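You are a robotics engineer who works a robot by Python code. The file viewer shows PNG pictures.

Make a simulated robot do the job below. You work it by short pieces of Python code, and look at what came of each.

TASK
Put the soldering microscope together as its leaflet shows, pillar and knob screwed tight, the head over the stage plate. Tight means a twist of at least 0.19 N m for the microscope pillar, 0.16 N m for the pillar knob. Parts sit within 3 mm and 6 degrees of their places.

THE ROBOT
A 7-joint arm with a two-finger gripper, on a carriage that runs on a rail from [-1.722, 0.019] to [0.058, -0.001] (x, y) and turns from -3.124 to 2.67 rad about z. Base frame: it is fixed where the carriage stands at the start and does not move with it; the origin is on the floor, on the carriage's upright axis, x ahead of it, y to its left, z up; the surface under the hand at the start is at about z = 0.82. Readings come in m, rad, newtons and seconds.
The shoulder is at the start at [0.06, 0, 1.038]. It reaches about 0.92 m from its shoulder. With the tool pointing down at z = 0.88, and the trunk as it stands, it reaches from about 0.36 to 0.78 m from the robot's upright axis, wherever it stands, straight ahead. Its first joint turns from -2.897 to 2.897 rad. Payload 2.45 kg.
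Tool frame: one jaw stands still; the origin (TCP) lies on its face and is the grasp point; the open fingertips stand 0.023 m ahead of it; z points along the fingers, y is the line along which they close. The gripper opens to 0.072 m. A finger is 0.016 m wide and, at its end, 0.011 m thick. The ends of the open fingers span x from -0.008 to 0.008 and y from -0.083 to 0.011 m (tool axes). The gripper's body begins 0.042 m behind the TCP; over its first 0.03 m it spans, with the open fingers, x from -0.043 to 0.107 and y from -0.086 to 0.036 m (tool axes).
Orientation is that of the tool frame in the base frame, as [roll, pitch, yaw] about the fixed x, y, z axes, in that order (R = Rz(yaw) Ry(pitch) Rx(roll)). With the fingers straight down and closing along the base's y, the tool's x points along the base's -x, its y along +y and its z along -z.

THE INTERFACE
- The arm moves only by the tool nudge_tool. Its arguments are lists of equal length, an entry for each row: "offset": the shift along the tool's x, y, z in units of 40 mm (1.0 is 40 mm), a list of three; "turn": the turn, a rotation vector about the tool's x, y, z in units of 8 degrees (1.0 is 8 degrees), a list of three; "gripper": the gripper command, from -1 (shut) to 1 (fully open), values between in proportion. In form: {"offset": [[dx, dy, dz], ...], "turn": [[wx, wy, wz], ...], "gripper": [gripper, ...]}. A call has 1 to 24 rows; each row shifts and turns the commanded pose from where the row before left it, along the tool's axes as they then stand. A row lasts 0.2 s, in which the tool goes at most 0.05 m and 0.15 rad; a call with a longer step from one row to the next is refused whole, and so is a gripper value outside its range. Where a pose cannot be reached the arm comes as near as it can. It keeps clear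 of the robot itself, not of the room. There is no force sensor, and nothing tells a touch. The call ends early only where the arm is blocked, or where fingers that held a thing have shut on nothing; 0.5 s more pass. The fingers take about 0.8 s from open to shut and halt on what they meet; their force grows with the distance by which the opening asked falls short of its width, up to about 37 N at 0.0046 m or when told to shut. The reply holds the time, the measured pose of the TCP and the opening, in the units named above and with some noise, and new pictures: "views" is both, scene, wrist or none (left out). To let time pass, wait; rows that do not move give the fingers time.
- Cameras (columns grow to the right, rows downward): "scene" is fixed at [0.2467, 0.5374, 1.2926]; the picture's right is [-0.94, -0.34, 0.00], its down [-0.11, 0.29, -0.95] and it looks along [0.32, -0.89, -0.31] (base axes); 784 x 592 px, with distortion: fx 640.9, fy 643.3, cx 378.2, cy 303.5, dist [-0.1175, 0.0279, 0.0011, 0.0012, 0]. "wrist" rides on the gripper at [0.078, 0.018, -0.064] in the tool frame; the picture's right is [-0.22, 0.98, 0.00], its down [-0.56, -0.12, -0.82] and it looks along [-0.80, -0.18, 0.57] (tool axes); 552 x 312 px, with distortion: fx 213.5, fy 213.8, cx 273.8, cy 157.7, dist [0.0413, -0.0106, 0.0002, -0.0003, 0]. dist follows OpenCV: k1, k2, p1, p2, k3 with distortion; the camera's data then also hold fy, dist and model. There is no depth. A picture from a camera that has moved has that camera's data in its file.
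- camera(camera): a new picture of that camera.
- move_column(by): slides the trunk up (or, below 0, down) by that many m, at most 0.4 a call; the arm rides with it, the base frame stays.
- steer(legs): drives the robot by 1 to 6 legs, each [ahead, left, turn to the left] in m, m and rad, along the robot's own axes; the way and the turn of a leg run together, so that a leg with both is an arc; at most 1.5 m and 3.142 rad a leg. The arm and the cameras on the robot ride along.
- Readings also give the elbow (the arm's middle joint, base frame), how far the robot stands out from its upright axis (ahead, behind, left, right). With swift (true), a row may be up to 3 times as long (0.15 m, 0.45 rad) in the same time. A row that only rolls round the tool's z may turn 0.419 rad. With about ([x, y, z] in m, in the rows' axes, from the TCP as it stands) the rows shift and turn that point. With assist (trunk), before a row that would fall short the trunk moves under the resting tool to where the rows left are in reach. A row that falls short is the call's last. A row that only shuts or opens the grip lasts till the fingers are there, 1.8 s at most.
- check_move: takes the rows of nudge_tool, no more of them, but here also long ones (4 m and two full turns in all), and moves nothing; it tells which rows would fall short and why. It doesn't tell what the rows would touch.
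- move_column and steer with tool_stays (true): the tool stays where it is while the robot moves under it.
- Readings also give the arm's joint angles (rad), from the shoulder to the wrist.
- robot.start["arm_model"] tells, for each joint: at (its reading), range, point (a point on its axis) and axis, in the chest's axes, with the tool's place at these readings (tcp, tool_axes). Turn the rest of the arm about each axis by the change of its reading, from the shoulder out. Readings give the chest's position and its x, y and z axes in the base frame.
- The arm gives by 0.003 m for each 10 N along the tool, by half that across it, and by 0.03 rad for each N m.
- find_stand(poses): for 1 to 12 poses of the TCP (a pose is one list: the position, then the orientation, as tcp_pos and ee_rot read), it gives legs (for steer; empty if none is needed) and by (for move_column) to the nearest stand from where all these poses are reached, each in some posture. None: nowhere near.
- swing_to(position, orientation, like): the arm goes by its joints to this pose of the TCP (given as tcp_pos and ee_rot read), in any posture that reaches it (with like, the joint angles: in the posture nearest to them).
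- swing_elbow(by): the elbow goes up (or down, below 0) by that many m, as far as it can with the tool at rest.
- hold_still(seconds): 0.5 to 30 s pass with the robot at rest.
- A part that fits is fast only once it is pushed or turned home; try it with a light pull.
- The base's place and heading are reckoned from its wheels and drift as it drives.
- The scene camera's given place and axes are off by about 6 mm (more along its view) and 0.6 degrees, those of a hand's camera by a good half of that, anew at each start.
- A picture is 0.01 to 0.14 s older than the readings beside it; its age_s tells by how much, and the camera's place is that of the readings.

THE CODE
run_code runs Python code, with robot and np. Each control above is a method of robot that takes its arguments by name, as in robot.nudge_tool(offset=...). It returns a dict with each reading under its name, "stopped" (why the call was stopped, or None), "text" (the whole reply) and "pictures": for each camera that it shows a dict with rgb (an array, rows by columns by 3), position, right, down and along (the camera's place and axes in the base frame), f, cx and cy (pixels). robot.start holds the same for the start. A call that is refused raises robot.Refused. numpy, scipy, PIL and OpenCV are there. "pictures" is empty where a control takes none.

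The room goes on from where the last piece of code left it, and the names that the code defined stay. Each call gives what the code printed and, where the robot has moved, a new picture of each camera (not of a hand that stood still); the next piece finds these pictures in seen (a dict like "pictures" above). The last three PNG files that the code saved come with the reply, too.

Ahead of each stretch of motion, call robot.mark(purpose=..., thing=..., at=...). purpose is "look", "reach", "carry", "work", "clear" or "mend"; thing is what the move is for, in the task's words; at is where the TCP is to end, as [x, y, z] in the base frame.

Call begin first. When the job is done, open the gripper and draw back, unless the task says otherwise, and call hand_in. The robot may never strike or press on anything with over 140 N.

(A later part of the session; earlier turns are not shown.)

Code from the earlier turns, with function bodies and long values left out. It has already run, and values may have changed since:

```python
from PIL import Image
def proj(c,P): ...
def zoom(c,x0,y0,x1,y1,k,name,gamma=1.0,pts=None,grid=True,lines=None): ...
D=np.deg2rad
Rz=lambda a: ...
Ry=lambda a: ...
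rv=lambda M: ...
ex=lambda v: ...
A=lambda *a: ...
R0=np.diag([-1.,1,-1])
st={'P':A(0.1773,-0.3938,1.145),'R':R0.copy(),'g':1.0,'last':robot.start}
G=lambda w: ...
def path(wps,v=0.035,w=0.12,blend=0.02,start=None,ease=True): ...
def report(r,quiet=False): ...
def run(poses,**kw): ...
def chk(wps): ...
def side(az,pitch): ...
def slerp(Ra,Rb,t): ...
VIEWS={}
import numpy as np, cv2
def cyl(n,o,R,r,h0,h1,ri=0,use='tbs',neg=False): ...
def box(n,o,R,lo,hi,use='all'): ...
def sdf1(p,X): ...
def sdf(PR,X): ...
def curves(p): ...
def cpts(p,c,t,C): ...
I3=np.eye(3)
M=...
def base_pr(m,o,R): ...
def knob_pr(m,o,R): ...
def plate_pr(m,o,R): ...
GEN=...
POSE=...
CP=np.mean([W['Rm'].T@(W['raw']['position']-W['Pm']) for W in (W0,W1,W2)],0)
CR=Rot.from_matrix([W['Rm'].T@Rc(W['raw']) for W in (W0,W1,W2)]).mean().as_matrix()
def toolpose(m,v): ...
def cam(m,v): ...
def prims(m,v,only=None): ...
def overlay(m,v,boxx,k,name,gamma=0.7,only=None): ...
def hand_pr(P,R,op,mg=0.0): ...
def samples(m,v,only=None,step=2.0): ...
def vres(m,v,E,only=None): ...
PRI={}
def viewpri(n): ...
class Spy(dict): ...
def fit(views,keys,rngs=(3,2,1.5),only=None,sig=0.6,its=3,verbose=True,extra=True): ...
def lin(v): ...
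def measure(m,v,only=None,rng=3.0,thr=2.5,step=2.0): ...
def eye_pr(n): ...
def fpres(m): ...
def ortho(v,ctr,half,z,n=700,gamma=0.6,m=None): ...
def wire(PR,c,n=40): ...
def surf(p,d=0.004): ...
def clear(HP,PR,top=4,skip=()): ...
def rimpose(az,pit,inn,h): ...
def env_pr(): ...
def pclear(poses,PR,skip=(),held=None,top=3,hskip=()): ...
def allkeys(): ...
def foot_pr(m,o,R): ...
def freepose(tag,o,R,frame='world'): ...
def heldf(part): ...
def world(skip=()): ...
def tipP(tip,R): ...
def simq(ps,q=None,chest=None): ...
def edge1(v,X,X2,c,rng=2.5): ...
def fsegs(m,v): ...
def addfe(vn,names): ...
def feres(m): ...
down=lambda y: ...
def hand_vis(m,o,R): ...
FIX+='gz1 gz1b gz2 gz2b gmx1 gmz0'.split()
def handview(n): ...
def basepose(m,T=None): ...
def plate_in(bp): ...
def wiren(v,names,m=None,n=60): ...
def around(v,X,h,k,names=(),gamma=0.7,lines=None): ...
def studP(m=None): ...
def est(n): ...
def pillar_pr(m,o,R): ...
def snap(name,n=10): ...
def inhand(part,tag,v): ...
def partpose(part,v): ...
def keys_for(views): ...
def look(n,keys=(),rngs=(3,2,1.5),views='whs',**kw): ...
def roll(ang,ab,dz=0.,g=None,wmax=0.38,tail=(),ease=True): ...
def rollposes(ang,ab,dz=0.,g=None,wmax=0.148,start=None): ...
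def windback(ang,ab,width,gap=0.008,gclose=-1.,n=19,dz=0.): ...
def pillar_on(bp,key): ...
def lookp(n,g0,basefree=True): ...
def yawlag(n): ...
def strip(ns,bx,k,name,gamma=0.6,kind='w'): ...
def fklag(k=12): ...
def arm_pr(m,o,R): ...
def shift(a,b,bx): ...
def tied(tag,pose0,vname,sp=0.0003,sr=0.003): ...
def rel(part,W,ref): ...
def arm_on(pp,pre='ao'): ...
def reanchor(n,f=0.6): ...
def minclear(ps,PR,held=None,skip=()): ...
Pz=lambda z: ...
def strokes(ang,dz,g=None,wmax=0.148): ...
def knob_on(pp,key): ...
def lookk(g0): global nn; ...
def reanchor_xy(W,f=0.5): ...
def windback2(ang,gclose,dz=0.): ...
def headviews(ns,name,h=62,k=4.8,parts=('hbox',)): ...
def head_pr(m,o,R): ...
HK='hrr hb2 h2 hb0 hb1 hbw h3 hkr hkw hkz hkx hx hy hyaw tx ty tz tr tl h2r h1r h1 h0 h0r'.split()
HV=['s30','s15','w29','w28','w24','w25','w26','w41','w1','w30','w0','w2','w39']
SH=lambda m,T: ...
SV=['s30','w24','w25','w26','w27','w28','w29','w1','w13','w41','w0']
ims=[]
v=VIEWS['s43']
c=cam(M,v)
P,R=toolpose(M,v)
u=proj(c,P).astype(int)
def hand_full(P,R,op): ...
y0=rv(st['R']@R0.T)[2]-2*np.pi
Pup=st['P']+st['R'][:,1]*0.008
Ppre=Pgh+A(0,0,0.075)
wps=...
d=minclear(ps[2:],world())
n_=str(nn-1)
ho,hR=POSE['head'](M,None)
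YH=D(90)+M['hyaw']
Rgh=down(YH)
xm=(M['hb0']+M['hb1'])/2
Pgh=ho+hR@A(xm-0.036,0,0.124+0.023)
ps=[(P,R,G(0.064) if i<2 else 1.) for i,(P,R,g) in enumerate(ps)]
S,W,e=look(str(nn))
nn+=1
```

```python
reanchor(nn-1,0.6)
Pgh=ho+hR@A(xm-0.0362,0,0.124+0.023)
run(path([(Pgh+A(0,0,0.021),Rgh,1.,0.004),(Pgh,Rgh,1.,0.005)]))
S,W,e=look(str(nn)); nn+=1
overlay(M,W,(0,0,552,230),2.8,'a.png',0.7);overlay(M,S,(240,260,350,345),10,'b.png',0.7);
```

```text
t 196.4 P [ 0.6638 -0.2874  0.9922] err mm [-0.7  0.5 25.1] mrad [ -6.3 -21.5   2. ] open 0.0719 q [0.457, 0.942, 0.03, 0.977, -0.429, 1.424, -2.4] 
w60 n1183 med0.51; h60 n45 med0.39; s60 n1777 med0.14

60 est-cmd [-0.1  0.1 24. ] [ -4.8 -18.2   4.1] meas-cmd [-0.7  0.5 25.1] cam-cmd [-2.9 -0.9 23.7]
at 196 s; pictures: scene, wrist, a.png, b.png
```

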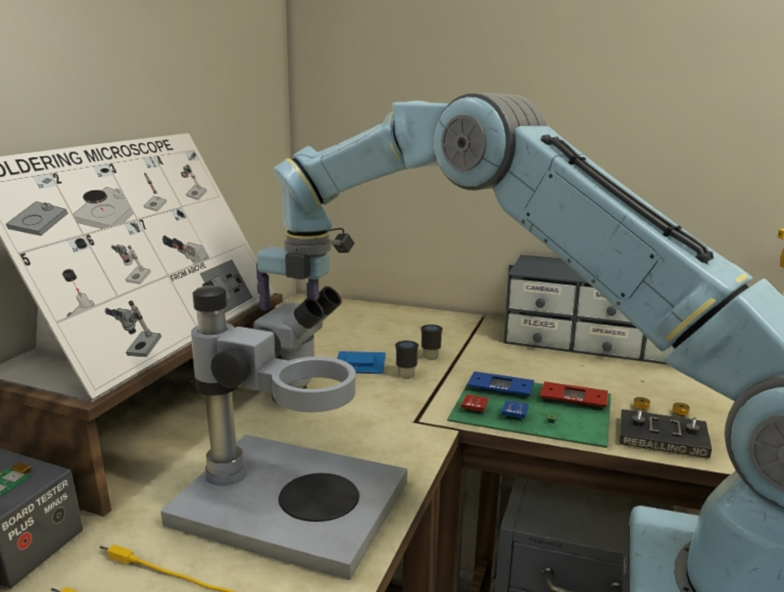

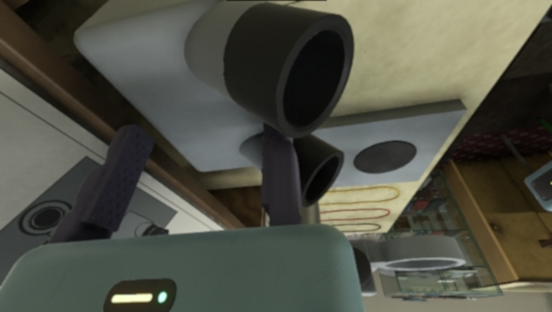

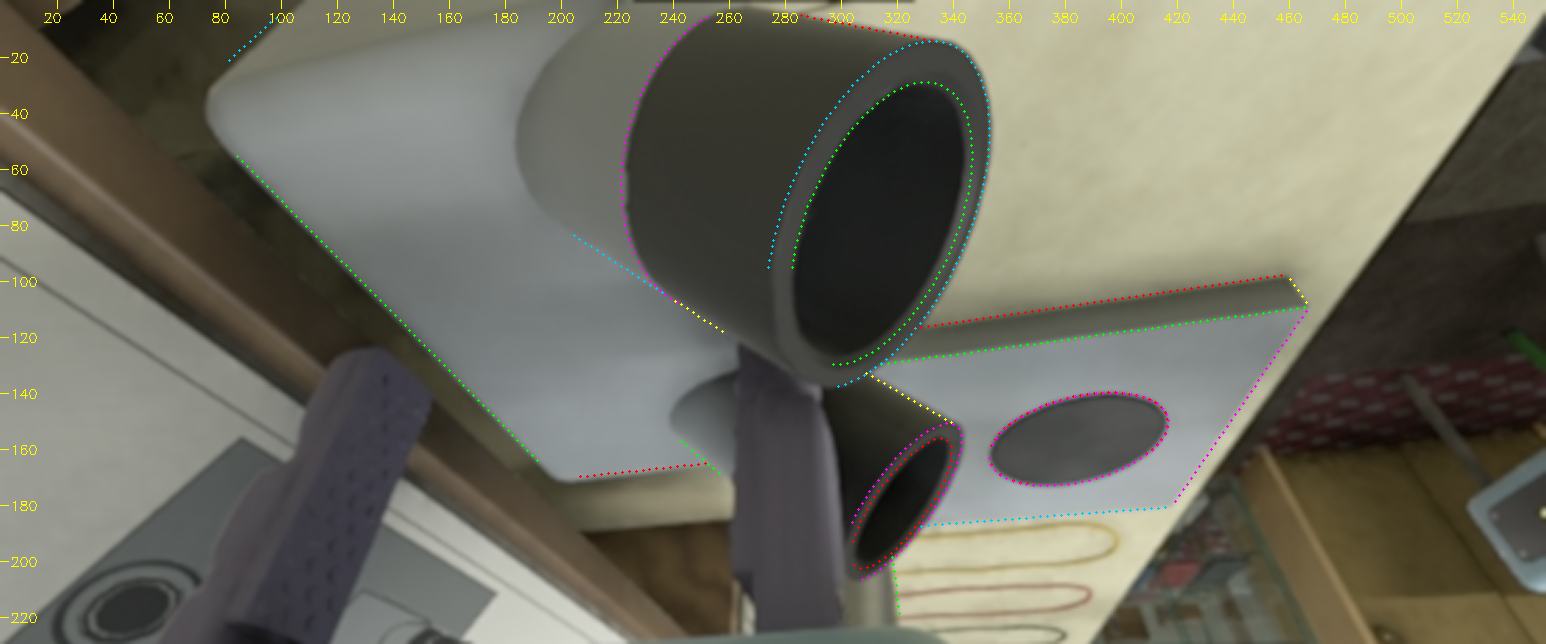

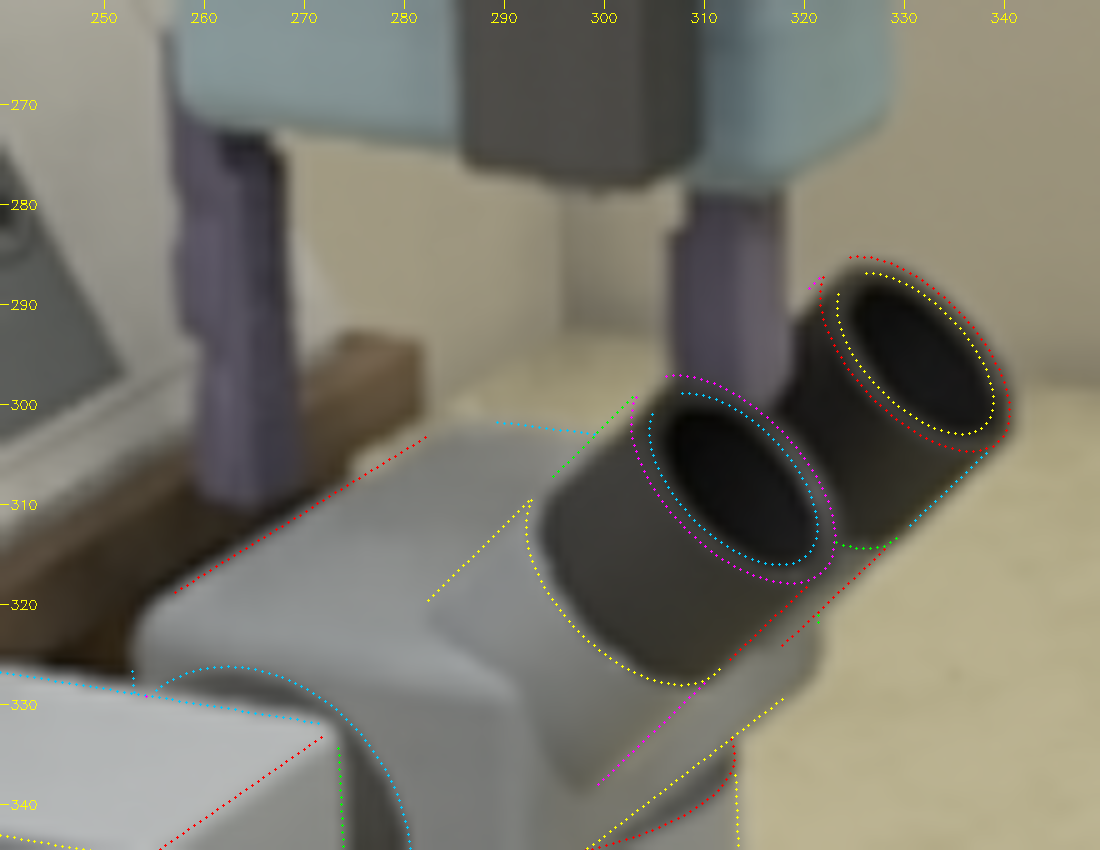

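```python
robot.mark(purpose='mend',thing='microscope head',at=[0.6645,-0.2879,0.995])
r=run(path([(st['P']+A(0,0,0.028),None,None)],v=0.012))
S,W,e=look(str(nn),['hx','hy','hyaw']); nn+=1
overlay(M,W,(0,0,552,312),2.5,'a.png',0.7)
zoom(W,0,0,552,312,2.5,'b.png',0.7)
```

```text
t 197.5 P [ 0.6654 -0.2863  0.9966] err mm [0.9 1.6 1.5] mrad [-2.  -3.6  1.9] open 0.0719 q [0.456, 0.939, 0.028, 0.962, -0.447, 1.466, -2.414] 
w61 n1170 med0.24; h61 n47 med0.29; s61 n1769 med0.13
hx=705.6(0.1) hy=-287.5(0.2) hyaw=-7.2(1.1)
61 est-cmd [-0.7  0.9  0.6] [-2.1 -3.1  2.1] meas-cmd [0.9 1.6 1.5] cam-cmd [-1.9  0.4  0.8]
at 197 s; pictures: scene, wrist, a.png, b.png
```

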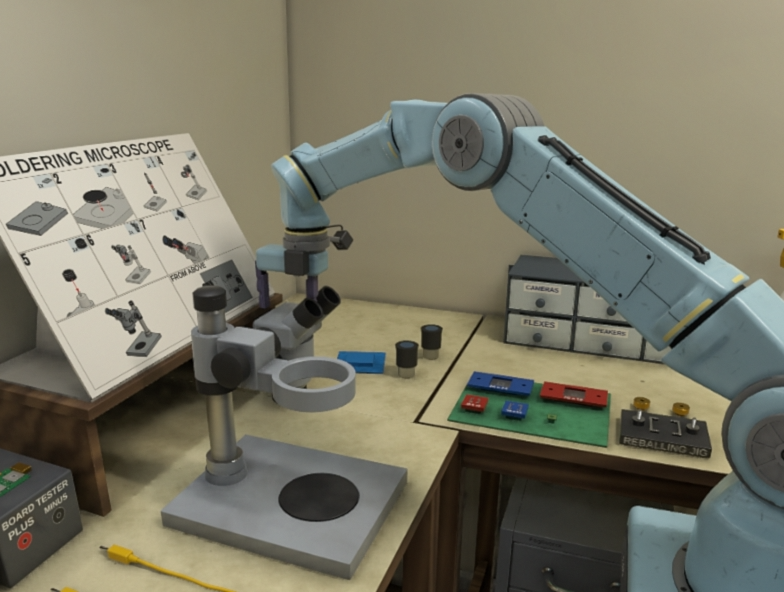

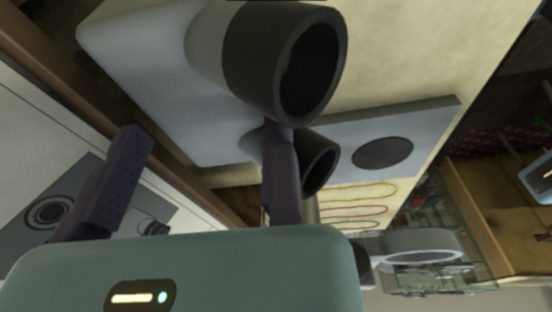

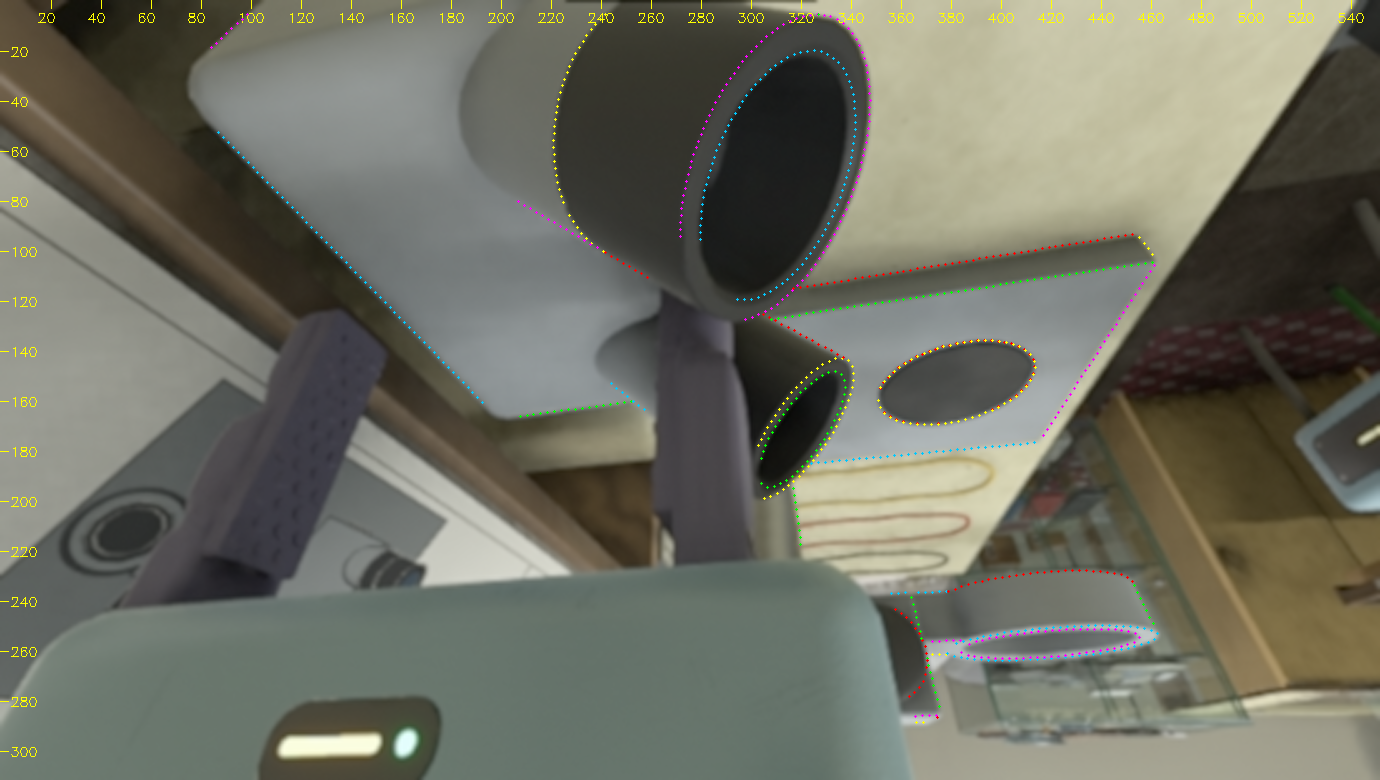

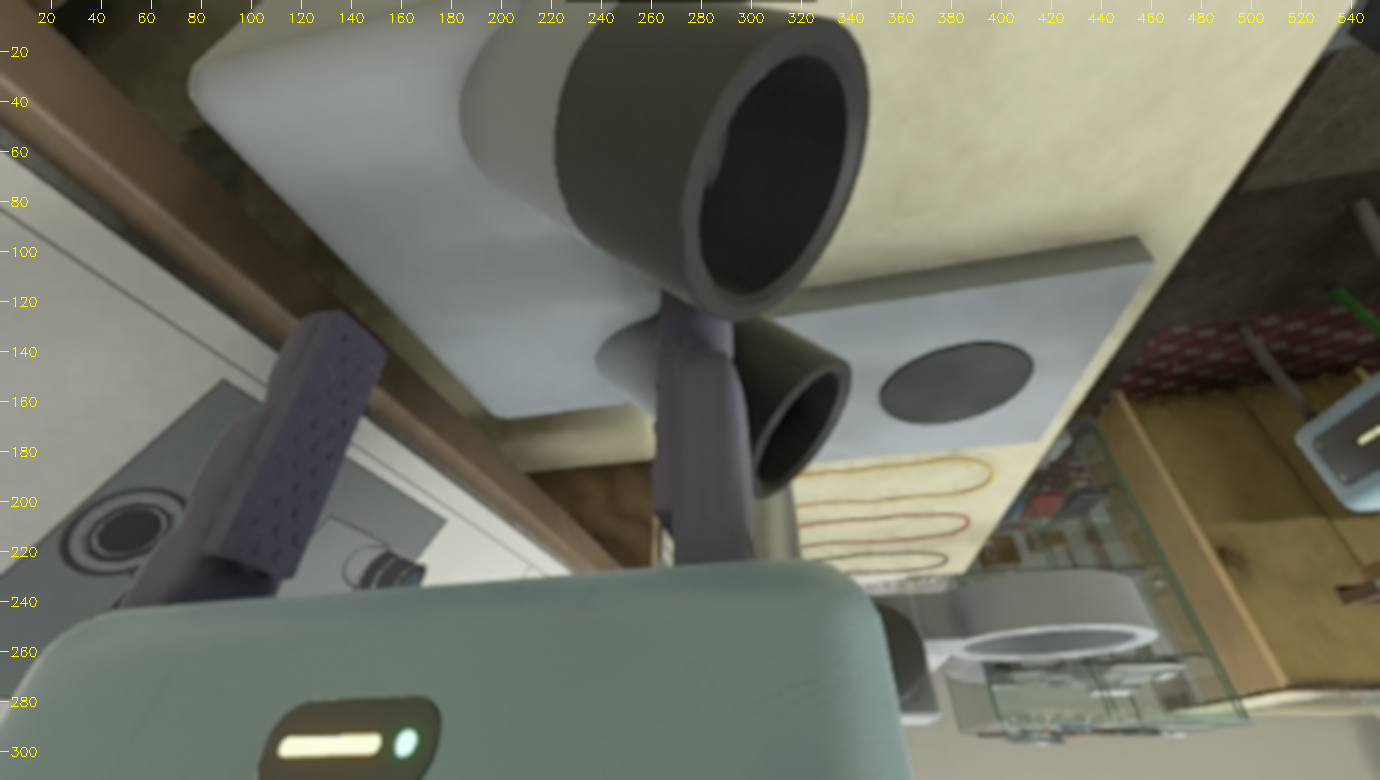

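```python
for n in ['58','59','60','61']:
    w=VIEWS['w'+n]; s=VIEWS['s'+n]
    old=w['pose']['head']
    f,ks=freepose('hf'+n,A(M['hx'],M['hy'],M['zt']),Rz(M['hyaw']))
    PRI[ks[2]]=(0,0.0002); PRI[ks[3]]=(0,0.02 if n=='60' else 0.0002); PRI[ks[4]]=PRI[ks[3]]
    for v in (w,s): v['pose']=dict(v['pose']); v['pose']['head']=f
    fit(['w'+n,'s'+n,'h'+n],viewpri(n)+ks,rngs=(4,3,2,1.5),extra=False,verbose=ks)
    P,R=toolpose(M,w); o,Rh=partpose('head',w)
    print(n,'P',P,'rot',np.round(rv(R@Rgh.T)*1e3,1))
    for nm,p in [('fixed',A(0,0,0.023)),('moving',A(0,-0.0719,0.023))]:
        print('   ',nm,np.round(Rh.T@(P+R@p-o)*1e3,2))
def fl(w,op=0.0719):
    P,R=toolpose(M,w); L=[]
    for y in (0,-op):
        pts=np.r_[np.linspace(A(0.008,y,-0.02),A(0.008,y,0.023),20),np.linspace(A(0.008,y,0.023),A(-0.008,y,0.023),10),np.linspace(A(-0.008,y,0.023),A(-0.008,y,-0.02),20)]
        L.append(proj(cam(M,w),P+pts@R.T))
    return L
w=VIEWS['w60']
zoom(w,60,60,340,260,5,'a.png',0.6,lines=fl(w)+wiren(w,['hbox0','hbox2']))
w=VIEWS['w59']
zoom(w,60,60,340,260,5,'b.png',0.6,lines=fl(w)+wiren(w,['hbox0','hbox2']))
zoom(VIEWS['s60'],235,240,355,380,7,'c.png',0.7);
```

```text
w58 n1090 med0.18; s58 n1777 med0.13; h58 n47 med0.31
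hf58_0=0.2(0.1) hf58_1=-0.7(0.2) hf58_2=0.1(0.1) hf58_3=0.0(0.2) hf58_4=0.0(0.2) hf58_5=-5.6(1.7)
58 P [ 0.6649 -0.2861  1.041 ] rot [ 6.3 -0.6  2.2]
    fixed [-40.89   1.65 197.87]
    moving [ 31.01   1.71 197.9 ]
w59 n1217 med0.24; s59 n1773 med0.13; h59 n46 med0.29
hf59_0=-0.2(0.1) hf59_1=0.1(0.2) hf59_2=0.2(0.1) hf59_3=0.0(0.2) hf59_4=0.1(0.2) hf59_5=-0.5(1.0)
59 P [ 0.6649 -0.2874  0.9934] rot [-2.8 -2.3 -7.5]
    fixed [-40.51  -0.33 150.15]
    moving [ 31.38  -1.33 150.32]
w60 n1203 med0.25; s60 n1777 med0.13; h60 n47 med0.36
hf60_0=-0.5(0.2) hf60_1=0.2(0.2) hf60_2=0.2(0.1) hf60_3=2.4(1.3) hf60_4=-6.7(1.1) hf60_5=-1.6(1.1)
60 P [ 0.6631 -0.2873  0.991 ] rot [ -5.5 -20.    1.6]
    fixed [-40.59  -0.14 147.99]
    moving [ 31.3   -0.41 148.95]
w61 n1174 med0.23; s61 n1769 med0.13; h61 n47 med0.28
hf61_0=-0.1(0.1) hf61_1=0.1(0.2) hf61_2=0.2(0.1) hf61_3=0.0(0.2) hf61_4=0.1(0.2) hf61_5=-0.5(1.1)
61 P [ 0.6637 -0.2868  0.9959] rot [-2.9 -3.4  2. ]
    fixed [-41.75   0.16 152.61]
    moving [ 30.15  -0.16 152.86]
at 197 s; pictures: a.png, b.png, c.png
```

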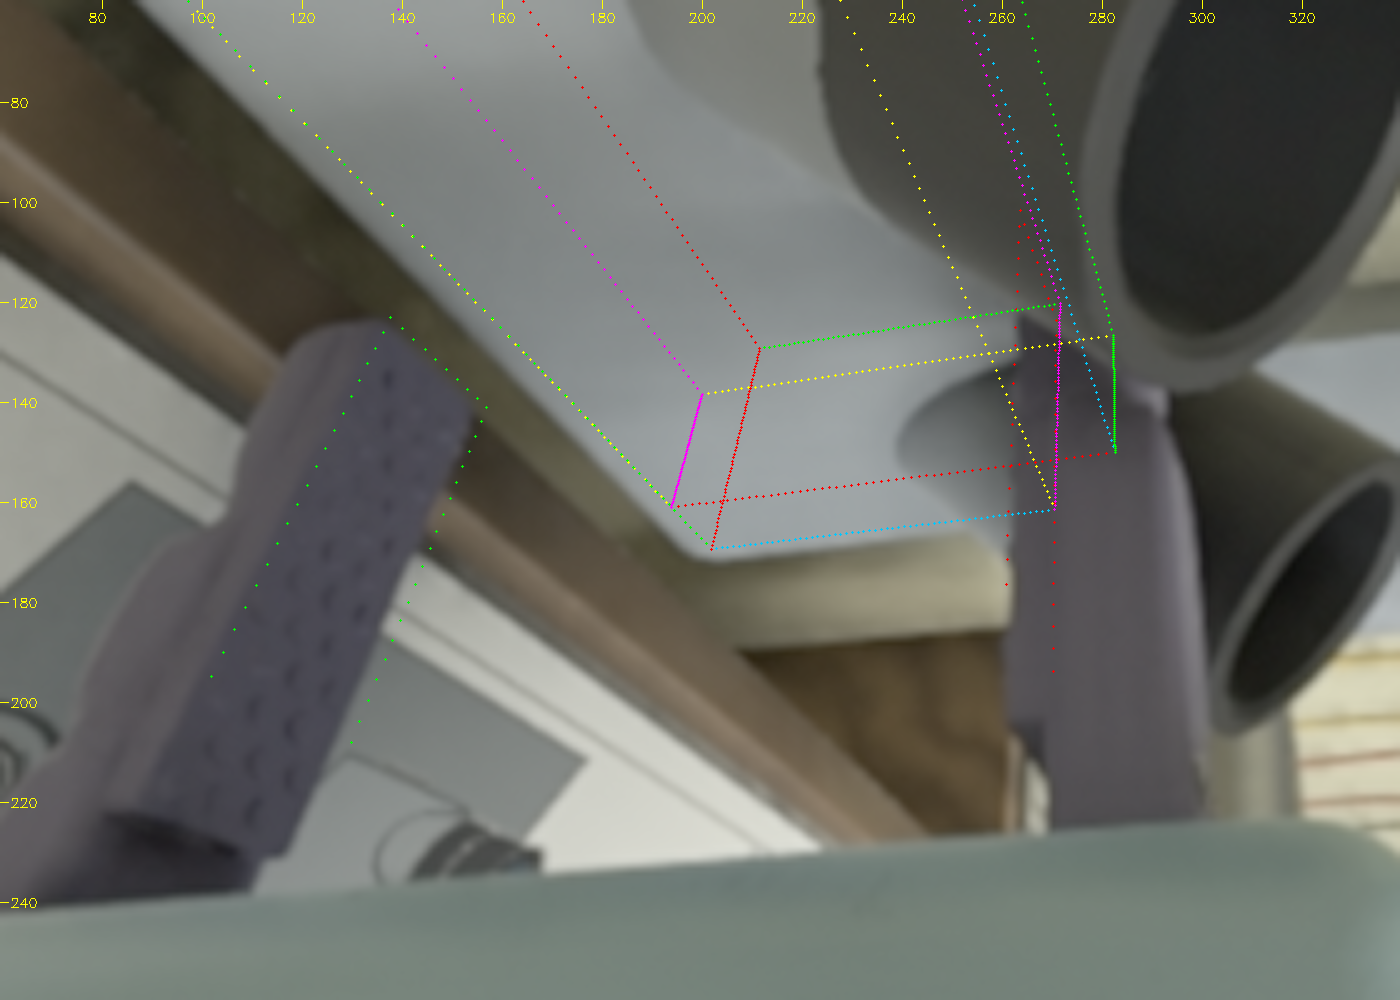

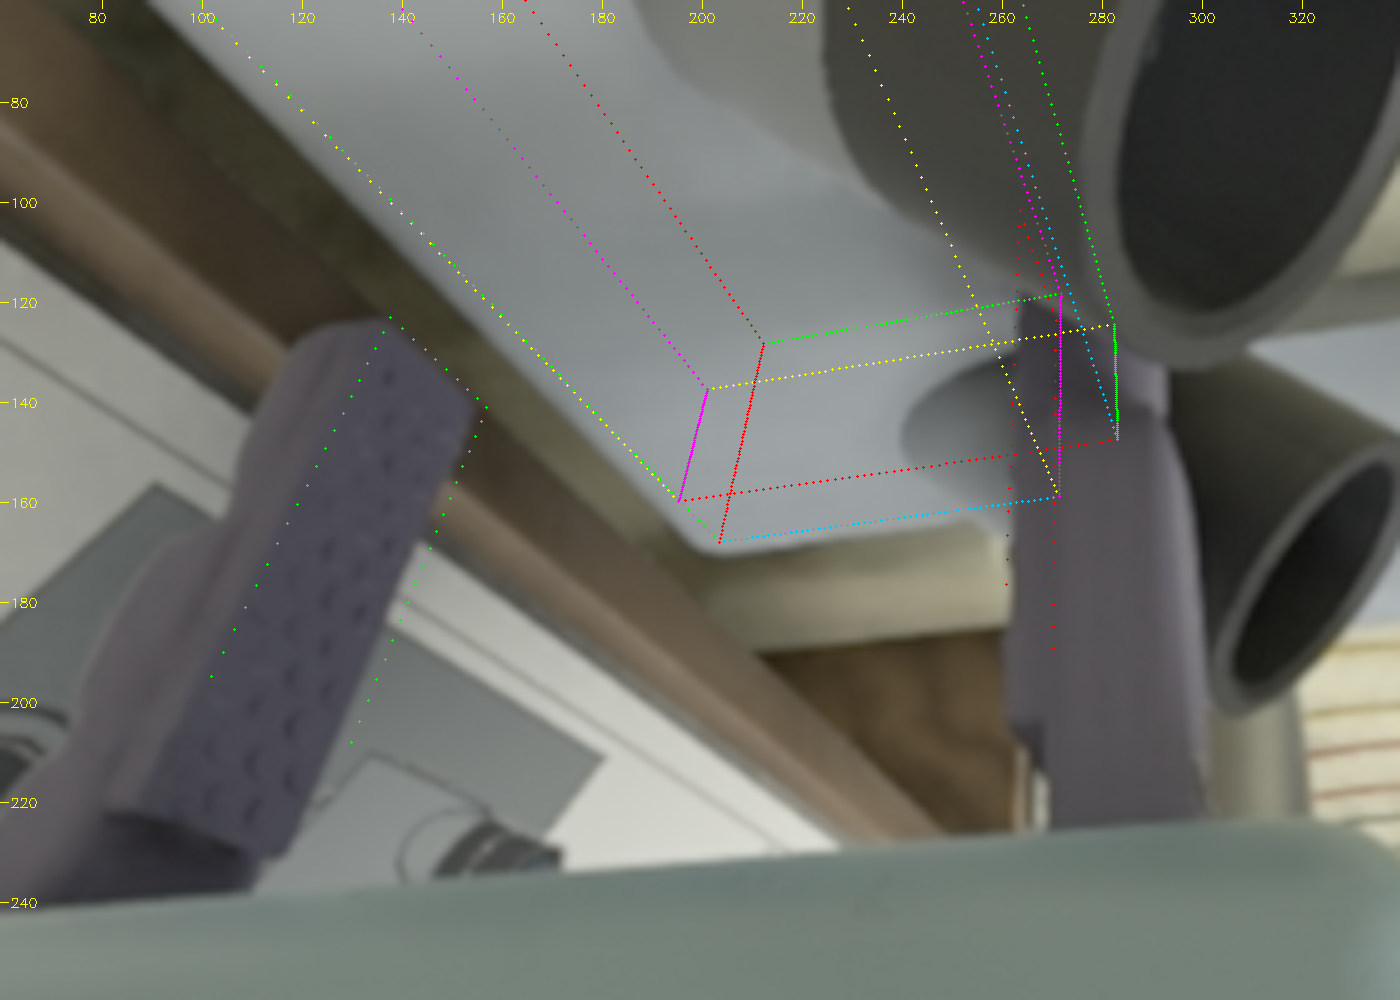

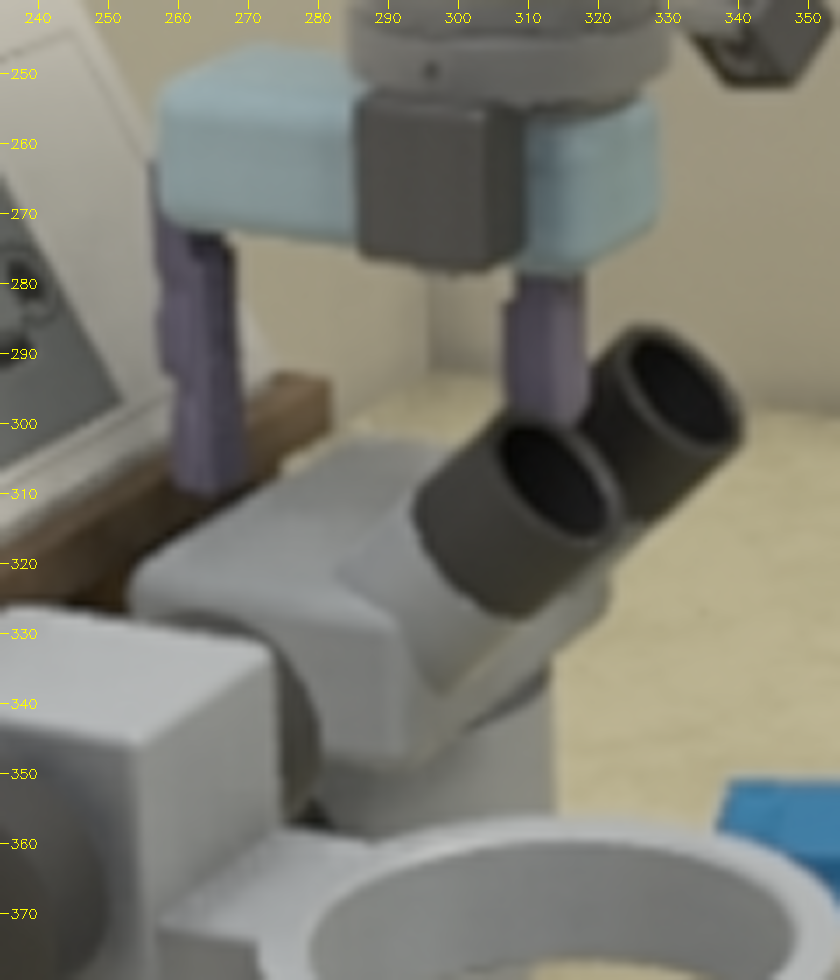

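```python
Rloc=hR.T@Rgh
M['hx']-=0.0001
ho=A(M['hx'],M['hy'],M['zt']); hR=Rz(M['hyaw'])
def hp(x,z,th):
    R=hR@Ry(-th)@Rloc; return ho+hR@A(x*1e-3,0,z*1e-3)-R@A(0,0,0.023),R
P_,R_=toolpose(M,VIEWS['w61']); st['P']=st['P']+0.5*(P_-st['P']); st['R']=ex(0.4*rv(R_@st['R'].T))@st['R']
wps=[(*hp(-43,150,0.07),None,0.004),(*hp(-43,145.5,0.07),None,0.003),(*hp(-40.0,145,0.07),None,0.002),(*hp(-40.0,140,0.06),None,0.003)]
ps=path(wps,w=0.04,blend=0.008)
for p in ps: print(np.round(hR.T@(p[0]+p[1]@A(0,0,0.023)-ho)*1e3,1),np.round(hR.T@(p[0]+p[1]@A(0,-0.0719,0.023)-ho)*1e3,1))
robot.mark(purpose='reach',thing='microscope head',at=list(map(float,hp(-40.5,124,0)[0])))
r=run(ps)
def hlook():
    global nn,S,W
    n=str(nn); nn+=1; S,W=snap(n)
    f,ks=freepose('hf'+n,ho,hR)
    PRI[ks[2]]=(0,0.0003); PRI[ks[3]]=(0,0.01); PRI[ks[4]]=PRI[ks[3]]
    for v in (W,S): v['pose']=dict(v['pose']); v['pose']['head']=f
    fit(['w'+n,'s'+n,'h'+n],viewpri(n)+ks,rngs=(4,3,2,1.5),extra=False,verbose=ks); est(n)
    P,R=toolpose(M,W); o,Rh=partpose('head',W)
    for nm,p in [('fixed',A(0,0,0.023)),('moving',A(0,-0.0719,0.023))]:
        print('   ',nm,np.round(Rh.T@(P+R@p-o)*1e3,2))
hlook()
```

```text
[-41.9  -0.1 151.6] [ 29.9  -0.4 153.4]
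[-42.8  -0.  150.4] [ 29.   -0.1 154.6]
[-43.    0.  148.2] [ 28.7   0.  153.2]
[-42.9   0.  145.8] [ 28.9  -0.  150.8]
[-41.3  -0.  145.2] [ 30.4  -0.  150.2]
[-40.   -0.  144.3] [ 31.7  -0.  149.3]
[-40.   -0.  141.7] [ 31.8  -0.  146.3]
[-40.  -0. 140.] [ 31.8  -0.  144.3]
t 200.2 P [ 0.6668 -0.2868  0.9824] err mm [ 2.7  0.4 -0.6] mrad [ 1.  -5.6  3. ] open 0.0719 q [0.476, 0.922, 0.056, 1.044, -0.387, 1.319, -2.374] 
w62 n1059 med0.33; s62 n1775 med0.13; h62 n46 med0.33
hf62_0=0.4(0.2) hf62_1=-0.7(0.3) hf62_2=0.6(0.1) hf62_3=-1.3(1.4) hf62_4=3.9(1.3) hf62_5=-2.0(1.5)
62 est-cmd [ 1.1 -0.2 -1.2] [ 4.5 -3.8  5.5] meas-cmd [ 2.7  0.4 -0.6] cam-cmd [ 0.2 -0.1 -0.8]
    fixed [-39.79   0.36 138.07]
    moving [ 31.95   0.88 142.93]
at 200 s; pictures: scene, wrist
```

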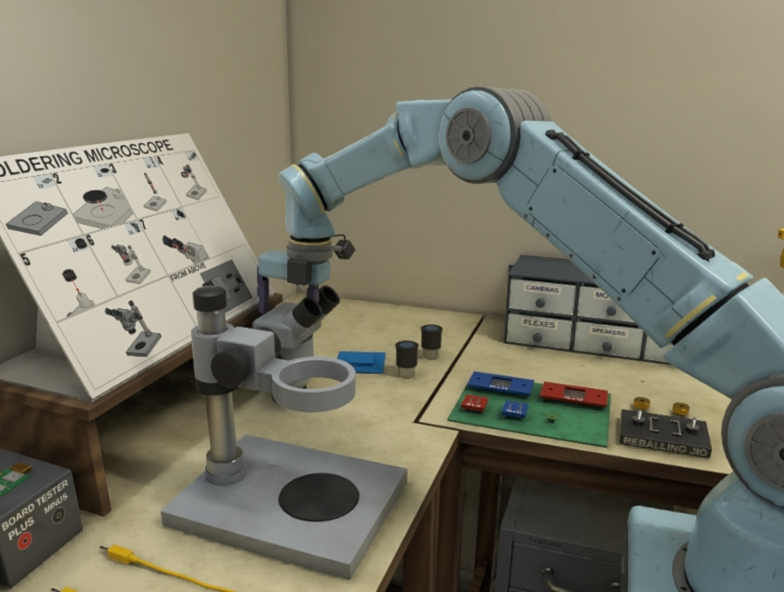

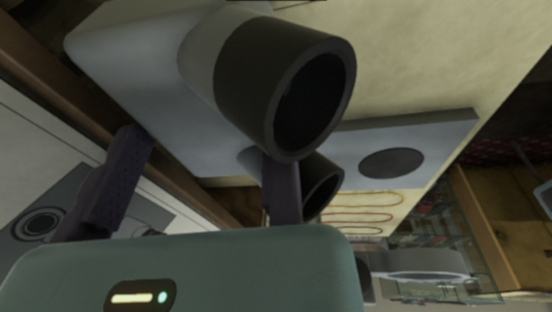

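```python
wps=[(*hp(-41.2,138,0.0),None,0.004),(*hp(-41.3,126,0.0),None,0.005)]
ps=path(wps,w=0.04,blend=0.008)
r=run(ps)
hlook()
```

```text
t 202.4 P [ 0.6652 -0.2875  0.9703] err mm [ 1.  -0.3  1.2] mrad [-1.  -0.6  1. ] open 0.0719 q [0.459, 0.967, 0.035, 0.986, -0.433, 1.405, -2.395] 
w63 n1230 med0.22; s63 n1765 med0.13; h63 n45 med0.31
hf63_0=-0.0(0.2) hf63_1=0.4(0.2) hf63_2=0.2(0.1) hf63_3=3.8(1.2) hf63_4=0.7(0.9) hf63_5=6.9(1.0)
63 est-cmd [ 0.4 -0.5  0.1] [0.7 0.7 1.6] meas-cmd [ 1.  -0.3  1.2] cam-cmd [ 0.   0.1 -0.7]
    fixed [-40.99  -0.1  125.89]
    moving [ 30.91  -0.48 125.89]
at 202 s; pictures: scene, wrist
```

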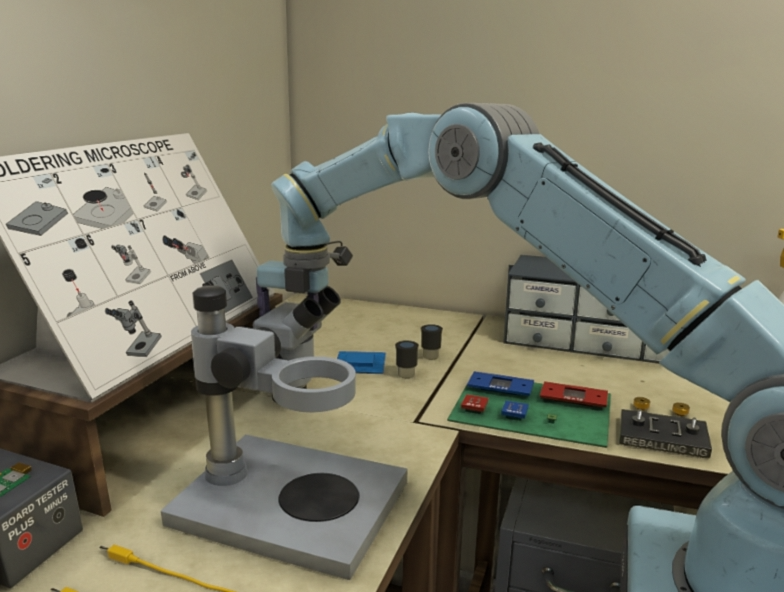

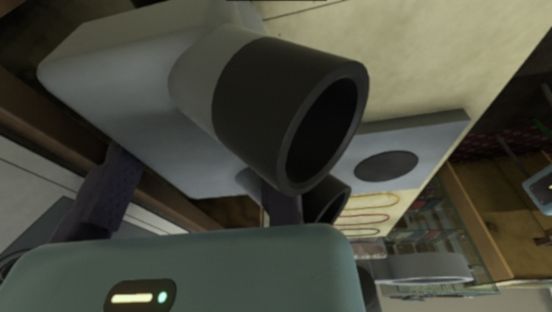

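```python
r=run([(st['P'],st['R'],-1.)])
hlook()
print({k:round(v*1e3,1) for k,v in M.items() if k[0]=='a'})
```

```text
t 203.3 P [ 0.6652 -0.2875  0.9705] err mm [ 1.  -0.3  1.4] mrad [-1.  -2.6  1. ] open 0.0695 q [0.461, 0.965, 0.037, 0.99, -0.431, 1.403, -2.393] 
w64 n1231 med0.23; s64 n1766 med0.13; h64 n46 med0.33
hf64_0=-0.0(0.2) hf64_1=0.4(0.2) hf64_2=0.2(0.1) hf64_3=3.8(1.2) hf64_4=-1.9(0.9) hf64_5=7.0(1.0)
64 est-cmd [ 0.5 -0.3  0.3] [ 0.5 -0.9  2. ] meas-cmd [ 1.  -0.3  1.4] cam-cmd [-0.1  0.1 -0.6]
    fixed [-40.56   0.08 126.2 ]
    moving [ 31.34  -0.28 126.13]
{'ax': np.float64(620.4), 'ay': np.float64(-204.2), 'ayaw': np.float64(-10.9), 'asr': np.float64(24.8), 'asi': np.float64(16.5), 'ah': np.float64(55.5), 'ab0': np.float64(-68.8), 'abw': np.float64(21.4), 'abh': np.float64(54.6), 'anw': np.float64(19.7), 'anh': np.float64(23.3), 'arx': np.float64(-129.7), 'aro': np.float64(45.9), 'ari': np.float64(38.6), 'arh': np.float64(23.6), 'akx': np.float64(-44.8), 'akz': np.float64(29.9), 'akr': np.float64(20.8), 'akw': np.float64(42.2), 'ak0': np.float64(27.0), 'ar38_0': np.float64(0.2), 'ar38_1': np.float64(2.3), 'ar38_2': np.float64(-1.2), 'ar38_3': np.float64(0.4), 'ar38_4': np.float64(-4.3), 'ar38_5': np.float64(-13.6), 'ari2': np.float64(39.0), 'aro2': np.float64(45.6), 'at38_0': np.float64(-0.0), 'at38_1': np.float64(-0.1), 'at38_2': np.float64(0.0), 'at38_3': np.float64(-0.2), 'at38_4': np.float64(-0.5), 'at38_5': np.float64(-0.7), 'at39_0': np.float64(-0.3), 'at39_1': np.float64(-0.2), 'at39_2': np.float64(0.2), 'at39_3': np.float64(-1.8), 'at39_4': np.float64(5.3), 'at39_5': np.float64(-0.4), 'at42_0': np.float64(-0.4), 'at42_1': np.float64(-0.2), 'at42_2': np.float64(0.2), 'at42_3': np.float64(-0.4), 'at42_4': np.float64(2.3), 'at42_5': np.float64(-0.2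), 'aoz': np.float64(0.7), 'aoyaw': np.float64(-0.7), 'aop': np.float64(-12.1), 'aor': np.float64(-2.8), 'aox': np.float64(0.0), 'aoy': np.float64(0.1)}
at 203 s; pictures: scene, wrist
```

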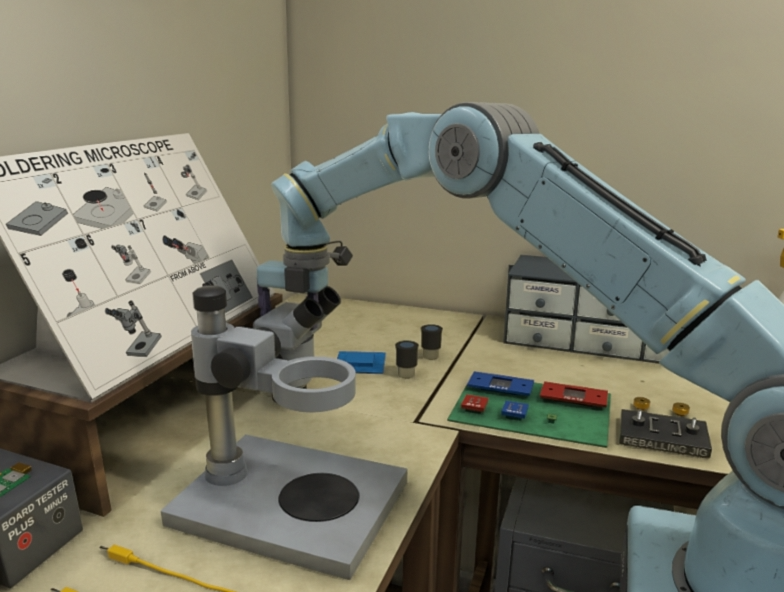

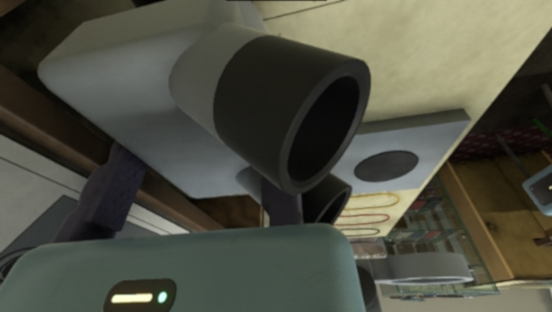

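```python
POSE['head'],hkeys=tied('ht64',VIEWS['w64']['pose']['head'],'w64',0.0005,0.01)
oh,Rh_=POSE['head'](M,(np.zeros(3),I3)); print(oh,Rh_)
ao,aR=POSE['arm'](M,(st['P'],st['R'])); print(ao,rv(aR))
ringtop=ao+aR@A(M['arx'],0,M['arh']); print(ringtop)
def headat(h,Rw=None):
    "tool pose for the head's shoulder h above the ring top"
    oh,Rh_=POSE['head'](M,(np.zeros(3),I3)); ao,aR=POSE['arm'](M,(st['P'],st['R']))
    Rw=aR if Rw is None else Rw
    o=ao+aR@A(M['arx'],0,M['arh']+h)-Rw@A(0,0,M['h1']); R=Rw@Rh_.T
    return o-R@oh,R
Ph,Rh2=headat(0.0618+0.018)
P0=st['P'].copy()
wps=[(P0+A(-0.003,0,0.014),None,None,0.008),(P0+A(-0.07,0.02,0.11),None,None,0.025),(Ph+A(0.02,-0.12,0.012),Rh2,None,0.03),(Ph+A(0,0,0.008),Rh2,None,0.028),(Ph,Rh2,None,0.01)]
ps=path(wps,blend=0.03)
print(len(ps)); print(np.round(simq(ps),2))
chk(ps)
pclear(ps,world(['head']),held=heldf('head'),top=2)
```

```text
[-0.0005 -0.0407  0.1492] [[-0.005  -1.      0.0033]
 [-1.      0.005   0.001 ]
 [-0.001  -0.0032 -1.    ]]
[ 0.6626 -0.0328  0.9808] [-0.0028 -0.012  -0.0126]
[ 0.5326 -0.0311  1.0029]
20
[[ 0.46  0.96  0.04  1.   -0.43  1.4  -2.39  0.  ]
 [ 0.46  0.95  0.04  1.   -0.43  1.41 -2.39  0.  ]
 [ 0.46  0.92  0.04  1.02 -0.44  1.42 -2.4   0.  ]
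 [ 0.47  0.87  0.04  1.07 -0.43  1.42 -2.4   0.  ]
 [ 0.47  0.81  0.04  1.13 -0.43  1.42 -2.4   0.  ]
 [ 0.48  0.76  0.04  1.18 -0.44  1.43 -2.41  0.  ]
 [ 0.48  0.7   0.04  1.23 -0.44  1.44 -2.42  0.  ]
 [ 0.48  0.64  0.04  1.28 -0.44  1.44 -2.42  0.  ]
 [ 0.46  0.57  0.04  1.35 -0.44  1.44 -2.4   0.  ]
 [ 0.44  0.51  0.04  1.41 -0.44  1.45 -2.37  0.  ]
 [ 0.43  0.44  0.05  1.46 -0.44  1.46 -2.35  0.  ]
 [ 0.41  0.38  0.05  1.51 -0.45  1.47 -2.33  0.  ]
 [ 0.38  0.32  0.06  1.55 -0.46  1.5  -2.31  0.  ]
 [ 0.35  0.28  0.07  1.59 -0.46  1.5  -2.27  0.  ]
 [ 0.32  0.25  0.09  1.63 -0.46  1.49 -2.21  0.  ]
 [ 0.28  0.22  0.11  1.67 -0.46  1.48 -2.15  0.  ]
 [ 0.24  0.2   0.13  1.7  -0.45  1.46 -2.08  0.  ]
 [ 0.21  0.19  0.14  1.72 -0.45  1.44 -2.02  0.  ]
 [ 0.19  0.19  0.15  1.74 -0.44  1.43 -2.    0.  ]
 [ 0.19  0.19  0.15  1.74 -0.44  1.42 -1.99  0.  ]]
every row is in reach
[ 0.664 -0.287  0.971] hd0-table 1.5, hd2-shelf 4.6
[ 0.663 -0.287  0.976] hd2-shelf 5.8, hd0-table 6.8
[ 0.657 -0.286  0.988] hd2-shelf 11.3, hd1-shelf 16.3
[ 0.646 -0.283  1.005] hd2-shelf 22.2, hd2-leaflet 24.8
[ 0.632 -0.279  1.025] hd2-leaflet 32.4, hd2-shelf 36.1
[ 0.618 -0.274  1.045] hd2-leaflet 43.0, hd1-leaflet 46.0
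[ 0.604 -0.27   1.064] hd1-leaflet 56.4, hd2-leaflet 62.9
[ 0.59  -0.259  1.083] hd0-leaflet 73.3, hd1-leaflet 75.8
[ 0.576 -0.242  1.101] hd0-leaflet 87.5, hd2-shelf 92.0
[ 0.562 -0.222  1.118] hknob-arm 94.5, he010-arm 95.1
[ 0.548 -0.203  1.136] hknob-arm 75.2, he010-arm 75.8
[ 0.534 -0.183  1.153] hknob-arm 55.9, hd2-arm 66.9
[ 0.52  -0.163  1.169] hd1-arm 52.2, hd2-arm 56.8
[ 0.51  -0.14   1.179] hd0-arm 37.5, hd1-arm 44.3
[ 0.504 -0.113  1.18 ] hd0-arm 28.4, hd1-arm 33.0
[ 0.499 -0.086  1.179] hd0-arm 25.2, hd1-arm 32.2
[ 0.495 -0.058  1.179] hd0-arm 26.8, hd1-arm 31.4
[ 0.491 -0.038  1.175] hd0-arm 23.8, hd1-arm 28.4
[ 0.49  -0.03   1.172] hd0-arm 20.1, hd1-arm 24.7
[ 0.49 -0.03  1.17] hd0-arm 18.0, hd1-arm 22.9
at 203 s; pictures: scene, wrist
```

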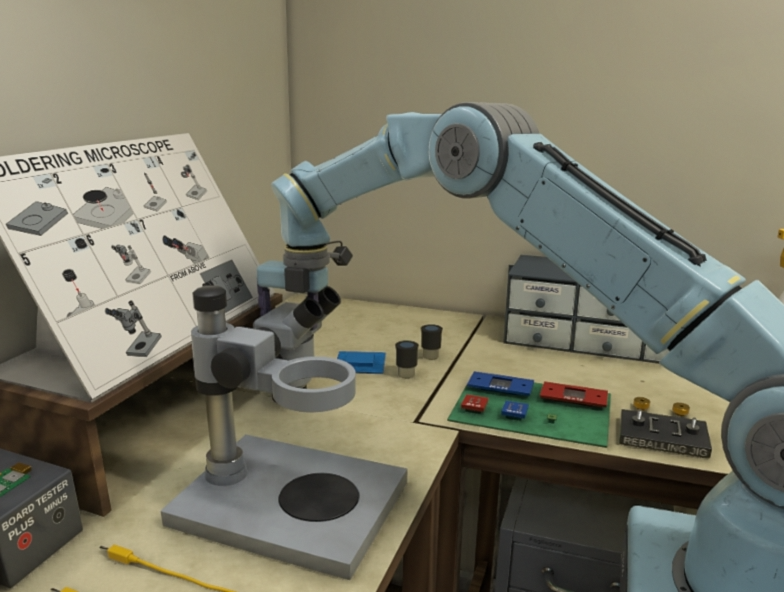

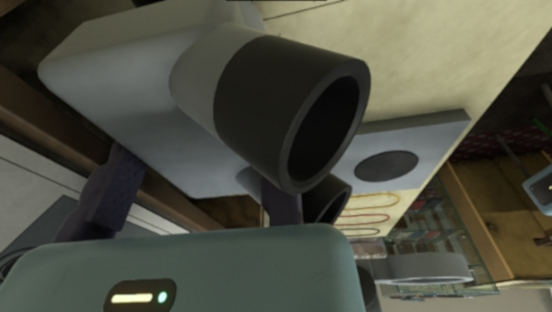

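```python
robot.mark(purpose='carry',thing='microscope head',at=list(map(float,headat(0)[0])))
r=run(path([(P0+A(-0.002,0,0.012),None,None,0.008),(P0+A(-0.008,0.002,0.022),None,None,0.01)]))
S,W,e=look(str(nn),hkeys,rngs=(5,3,2,1.5)); nn+=1
```

```text
t 204.8 P [ 0.6587 -0.2862  0.9909] err mm [ 2.5 -1.  -0.2] mrad [4.  0.6 2. ] open 0.0695 q [0.464, 0.922, 0.038, 1.012, -0.44, 1.433, -2.409] 
w65 n1183 med0.23; h65 n46 med0.33; s65 n1779 med0.13
ht64_0=-0.0(0.0) ht64_1=-0.0(0.0) ht64_2=0.0(0.0) ht64_3=1.4(0.7) ht64_4=0.8(1.0) ht64_5=-0.3(0.8)
65 est-cmd [ 0.9 -0.7 -0.3] [4.  2.6 2. ] meas-cmd [ 2.5 -1.  -0.2] cam-cmd [-0.2 -1.1 -0. ]
at 205 s; pictures: scene, wrist
```

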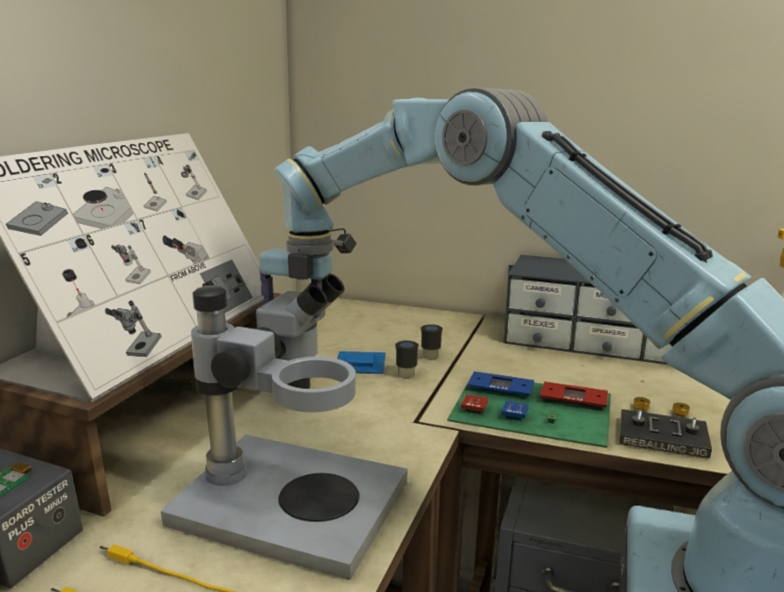

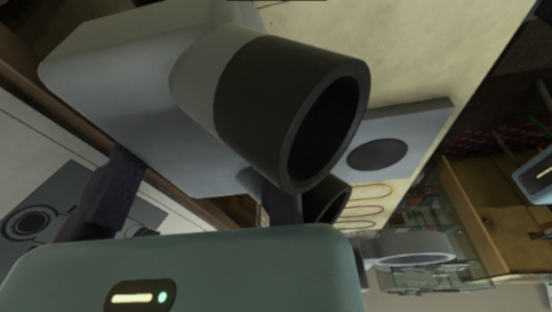

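```python
Ph,Rh2=headat(0.0618+0.018); Ph2,_=headat(0.0262+0.009)
wps=[(P0+A(-0.07,0.02,0.11),None,None,0.025),(Ph+A(0.02,-0.12,0.008),Rh2,None,0.028),(Ph+A(0,0,0.010),Rh2,None,0.025),(Ph+A(0,0,-0.01),Rh2,None,0.012),(Ph2,Rh2,None,0.012)]
ps=path(wps,blend=0.03); print(len(ps))
print(minclear(ps,world(['head']),heldf('head')))
pclear(ps[-9:],world(['head']),held=heldf('head'),top=2)
```

```text
23
23 rows; hd1-arm 9@22, hd0-arm 10@19, hd2-shelf 15@0, f2-shelf 17@0, hd2-arm 18@22, f2b-shelf 19@0, f2-leaflet 20@0, hd1-shelf 20@0
0.009003022851896171
[ 0.499 -0.081  1.179] hd0-arm 24.7, hd1-arm 31.6
[ 0.495 -0.057  1.179] hd0-arm 27.4, hd1-arm 32.1
[ 0.492 -0.039  1.177] hd0-arm 25.1, hd1-arm 29.7
[ 0.49  -0.03   1.169] hd0-arm 17.7, hd1-arm 22.8
[ 0.49  -0.03   1.158] hd0-arm 10.3, hd1-arm 22.9
[ 0.49  -0.03   1.146] hd0-arm 10.3, hd1-arm 22.9
[ 0.49  -0.03   1.135] hd0-arm 10.4, hd2-arm 17.9
[ 0.491 -0.03   1.128] hd0-arm 10.4, hd1-arm 11.6
[ 0.491 -0.03   1.125] hd1-arm 9.0, hd0-arm 10.4
at 205 s; pictures: none, as the robot has not moved
```

```python
r=run(ps)
POSE['head'],hkeys2=tied('ht65',POSE['head'],'w65',0.0003,0.004)
S,W,e=look(str(nn),hkeys2+['aoyaw'],rngs=(5,3,2,1.5)); nn+=1
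def ringref():
    ao,aR=POSE['arm'](M,(st['P'],st['R'])); return ao+aR@A(M['arx'],0,M['arh']),aR
def spig(W):
    o,Rp=partpose('head',W); c,aR=ringref()
    print('spigot bottom rel ring top',np.round(aR.T@(o+Rp@A(0,0,M['h0'])-c)*1e3,2),'shoulder',np.round(aR.T@(o+Rp@A(0,0,M['h1'])-c)*1e3,2),'rot',np.round(rv(aR.T@Rp)*1e3,1))
spig(W)
overlay(M,S,(240,270,400,430),7,'a.png',0.7); zoom(S,240,270,400,430,7,'b.png',0.7); overlay(M,W,(0,0,552,312),2.5,'c.png',0.7);
```

```text
t 209.8 P [ 0.4921 -0.031   1.1252] err mm [ 1.5 -0.9  0.1] mrad [1.3 5.  2.7] open 0.0695 q [0.206, 0.227, 0.162, 1.834, -0.396, 1.267, -1.936] 
w66 n973 med0.30; h66 n77 med0.67; s66 n1945 med0.18
ht65_0=0.0(0.0) ht65_1=-0.0(0.0) ht65_2=0.0(0.0) ht65_3=0.3(0.6) ht65_4=1.1(0.9) ht65_5=0.5(0.7) aoyaw=0.1(0.9)
66 est-cmd [ 0.9 -1.1 -0.4] [2.1 4.7 1.5] meas-cmd [ 1.5 -0.9  0.1] cam-cmd [-1.3 -0.9 -0.1]
spigot bottom rel ring top [ 0.39 -0.9   8.35] shoulder [ 0.51 -0.92 34.55] rot [1.  4.5 0.3]
at 210 s; pictures: scene, wrist, a.png, b.png, c.png
```

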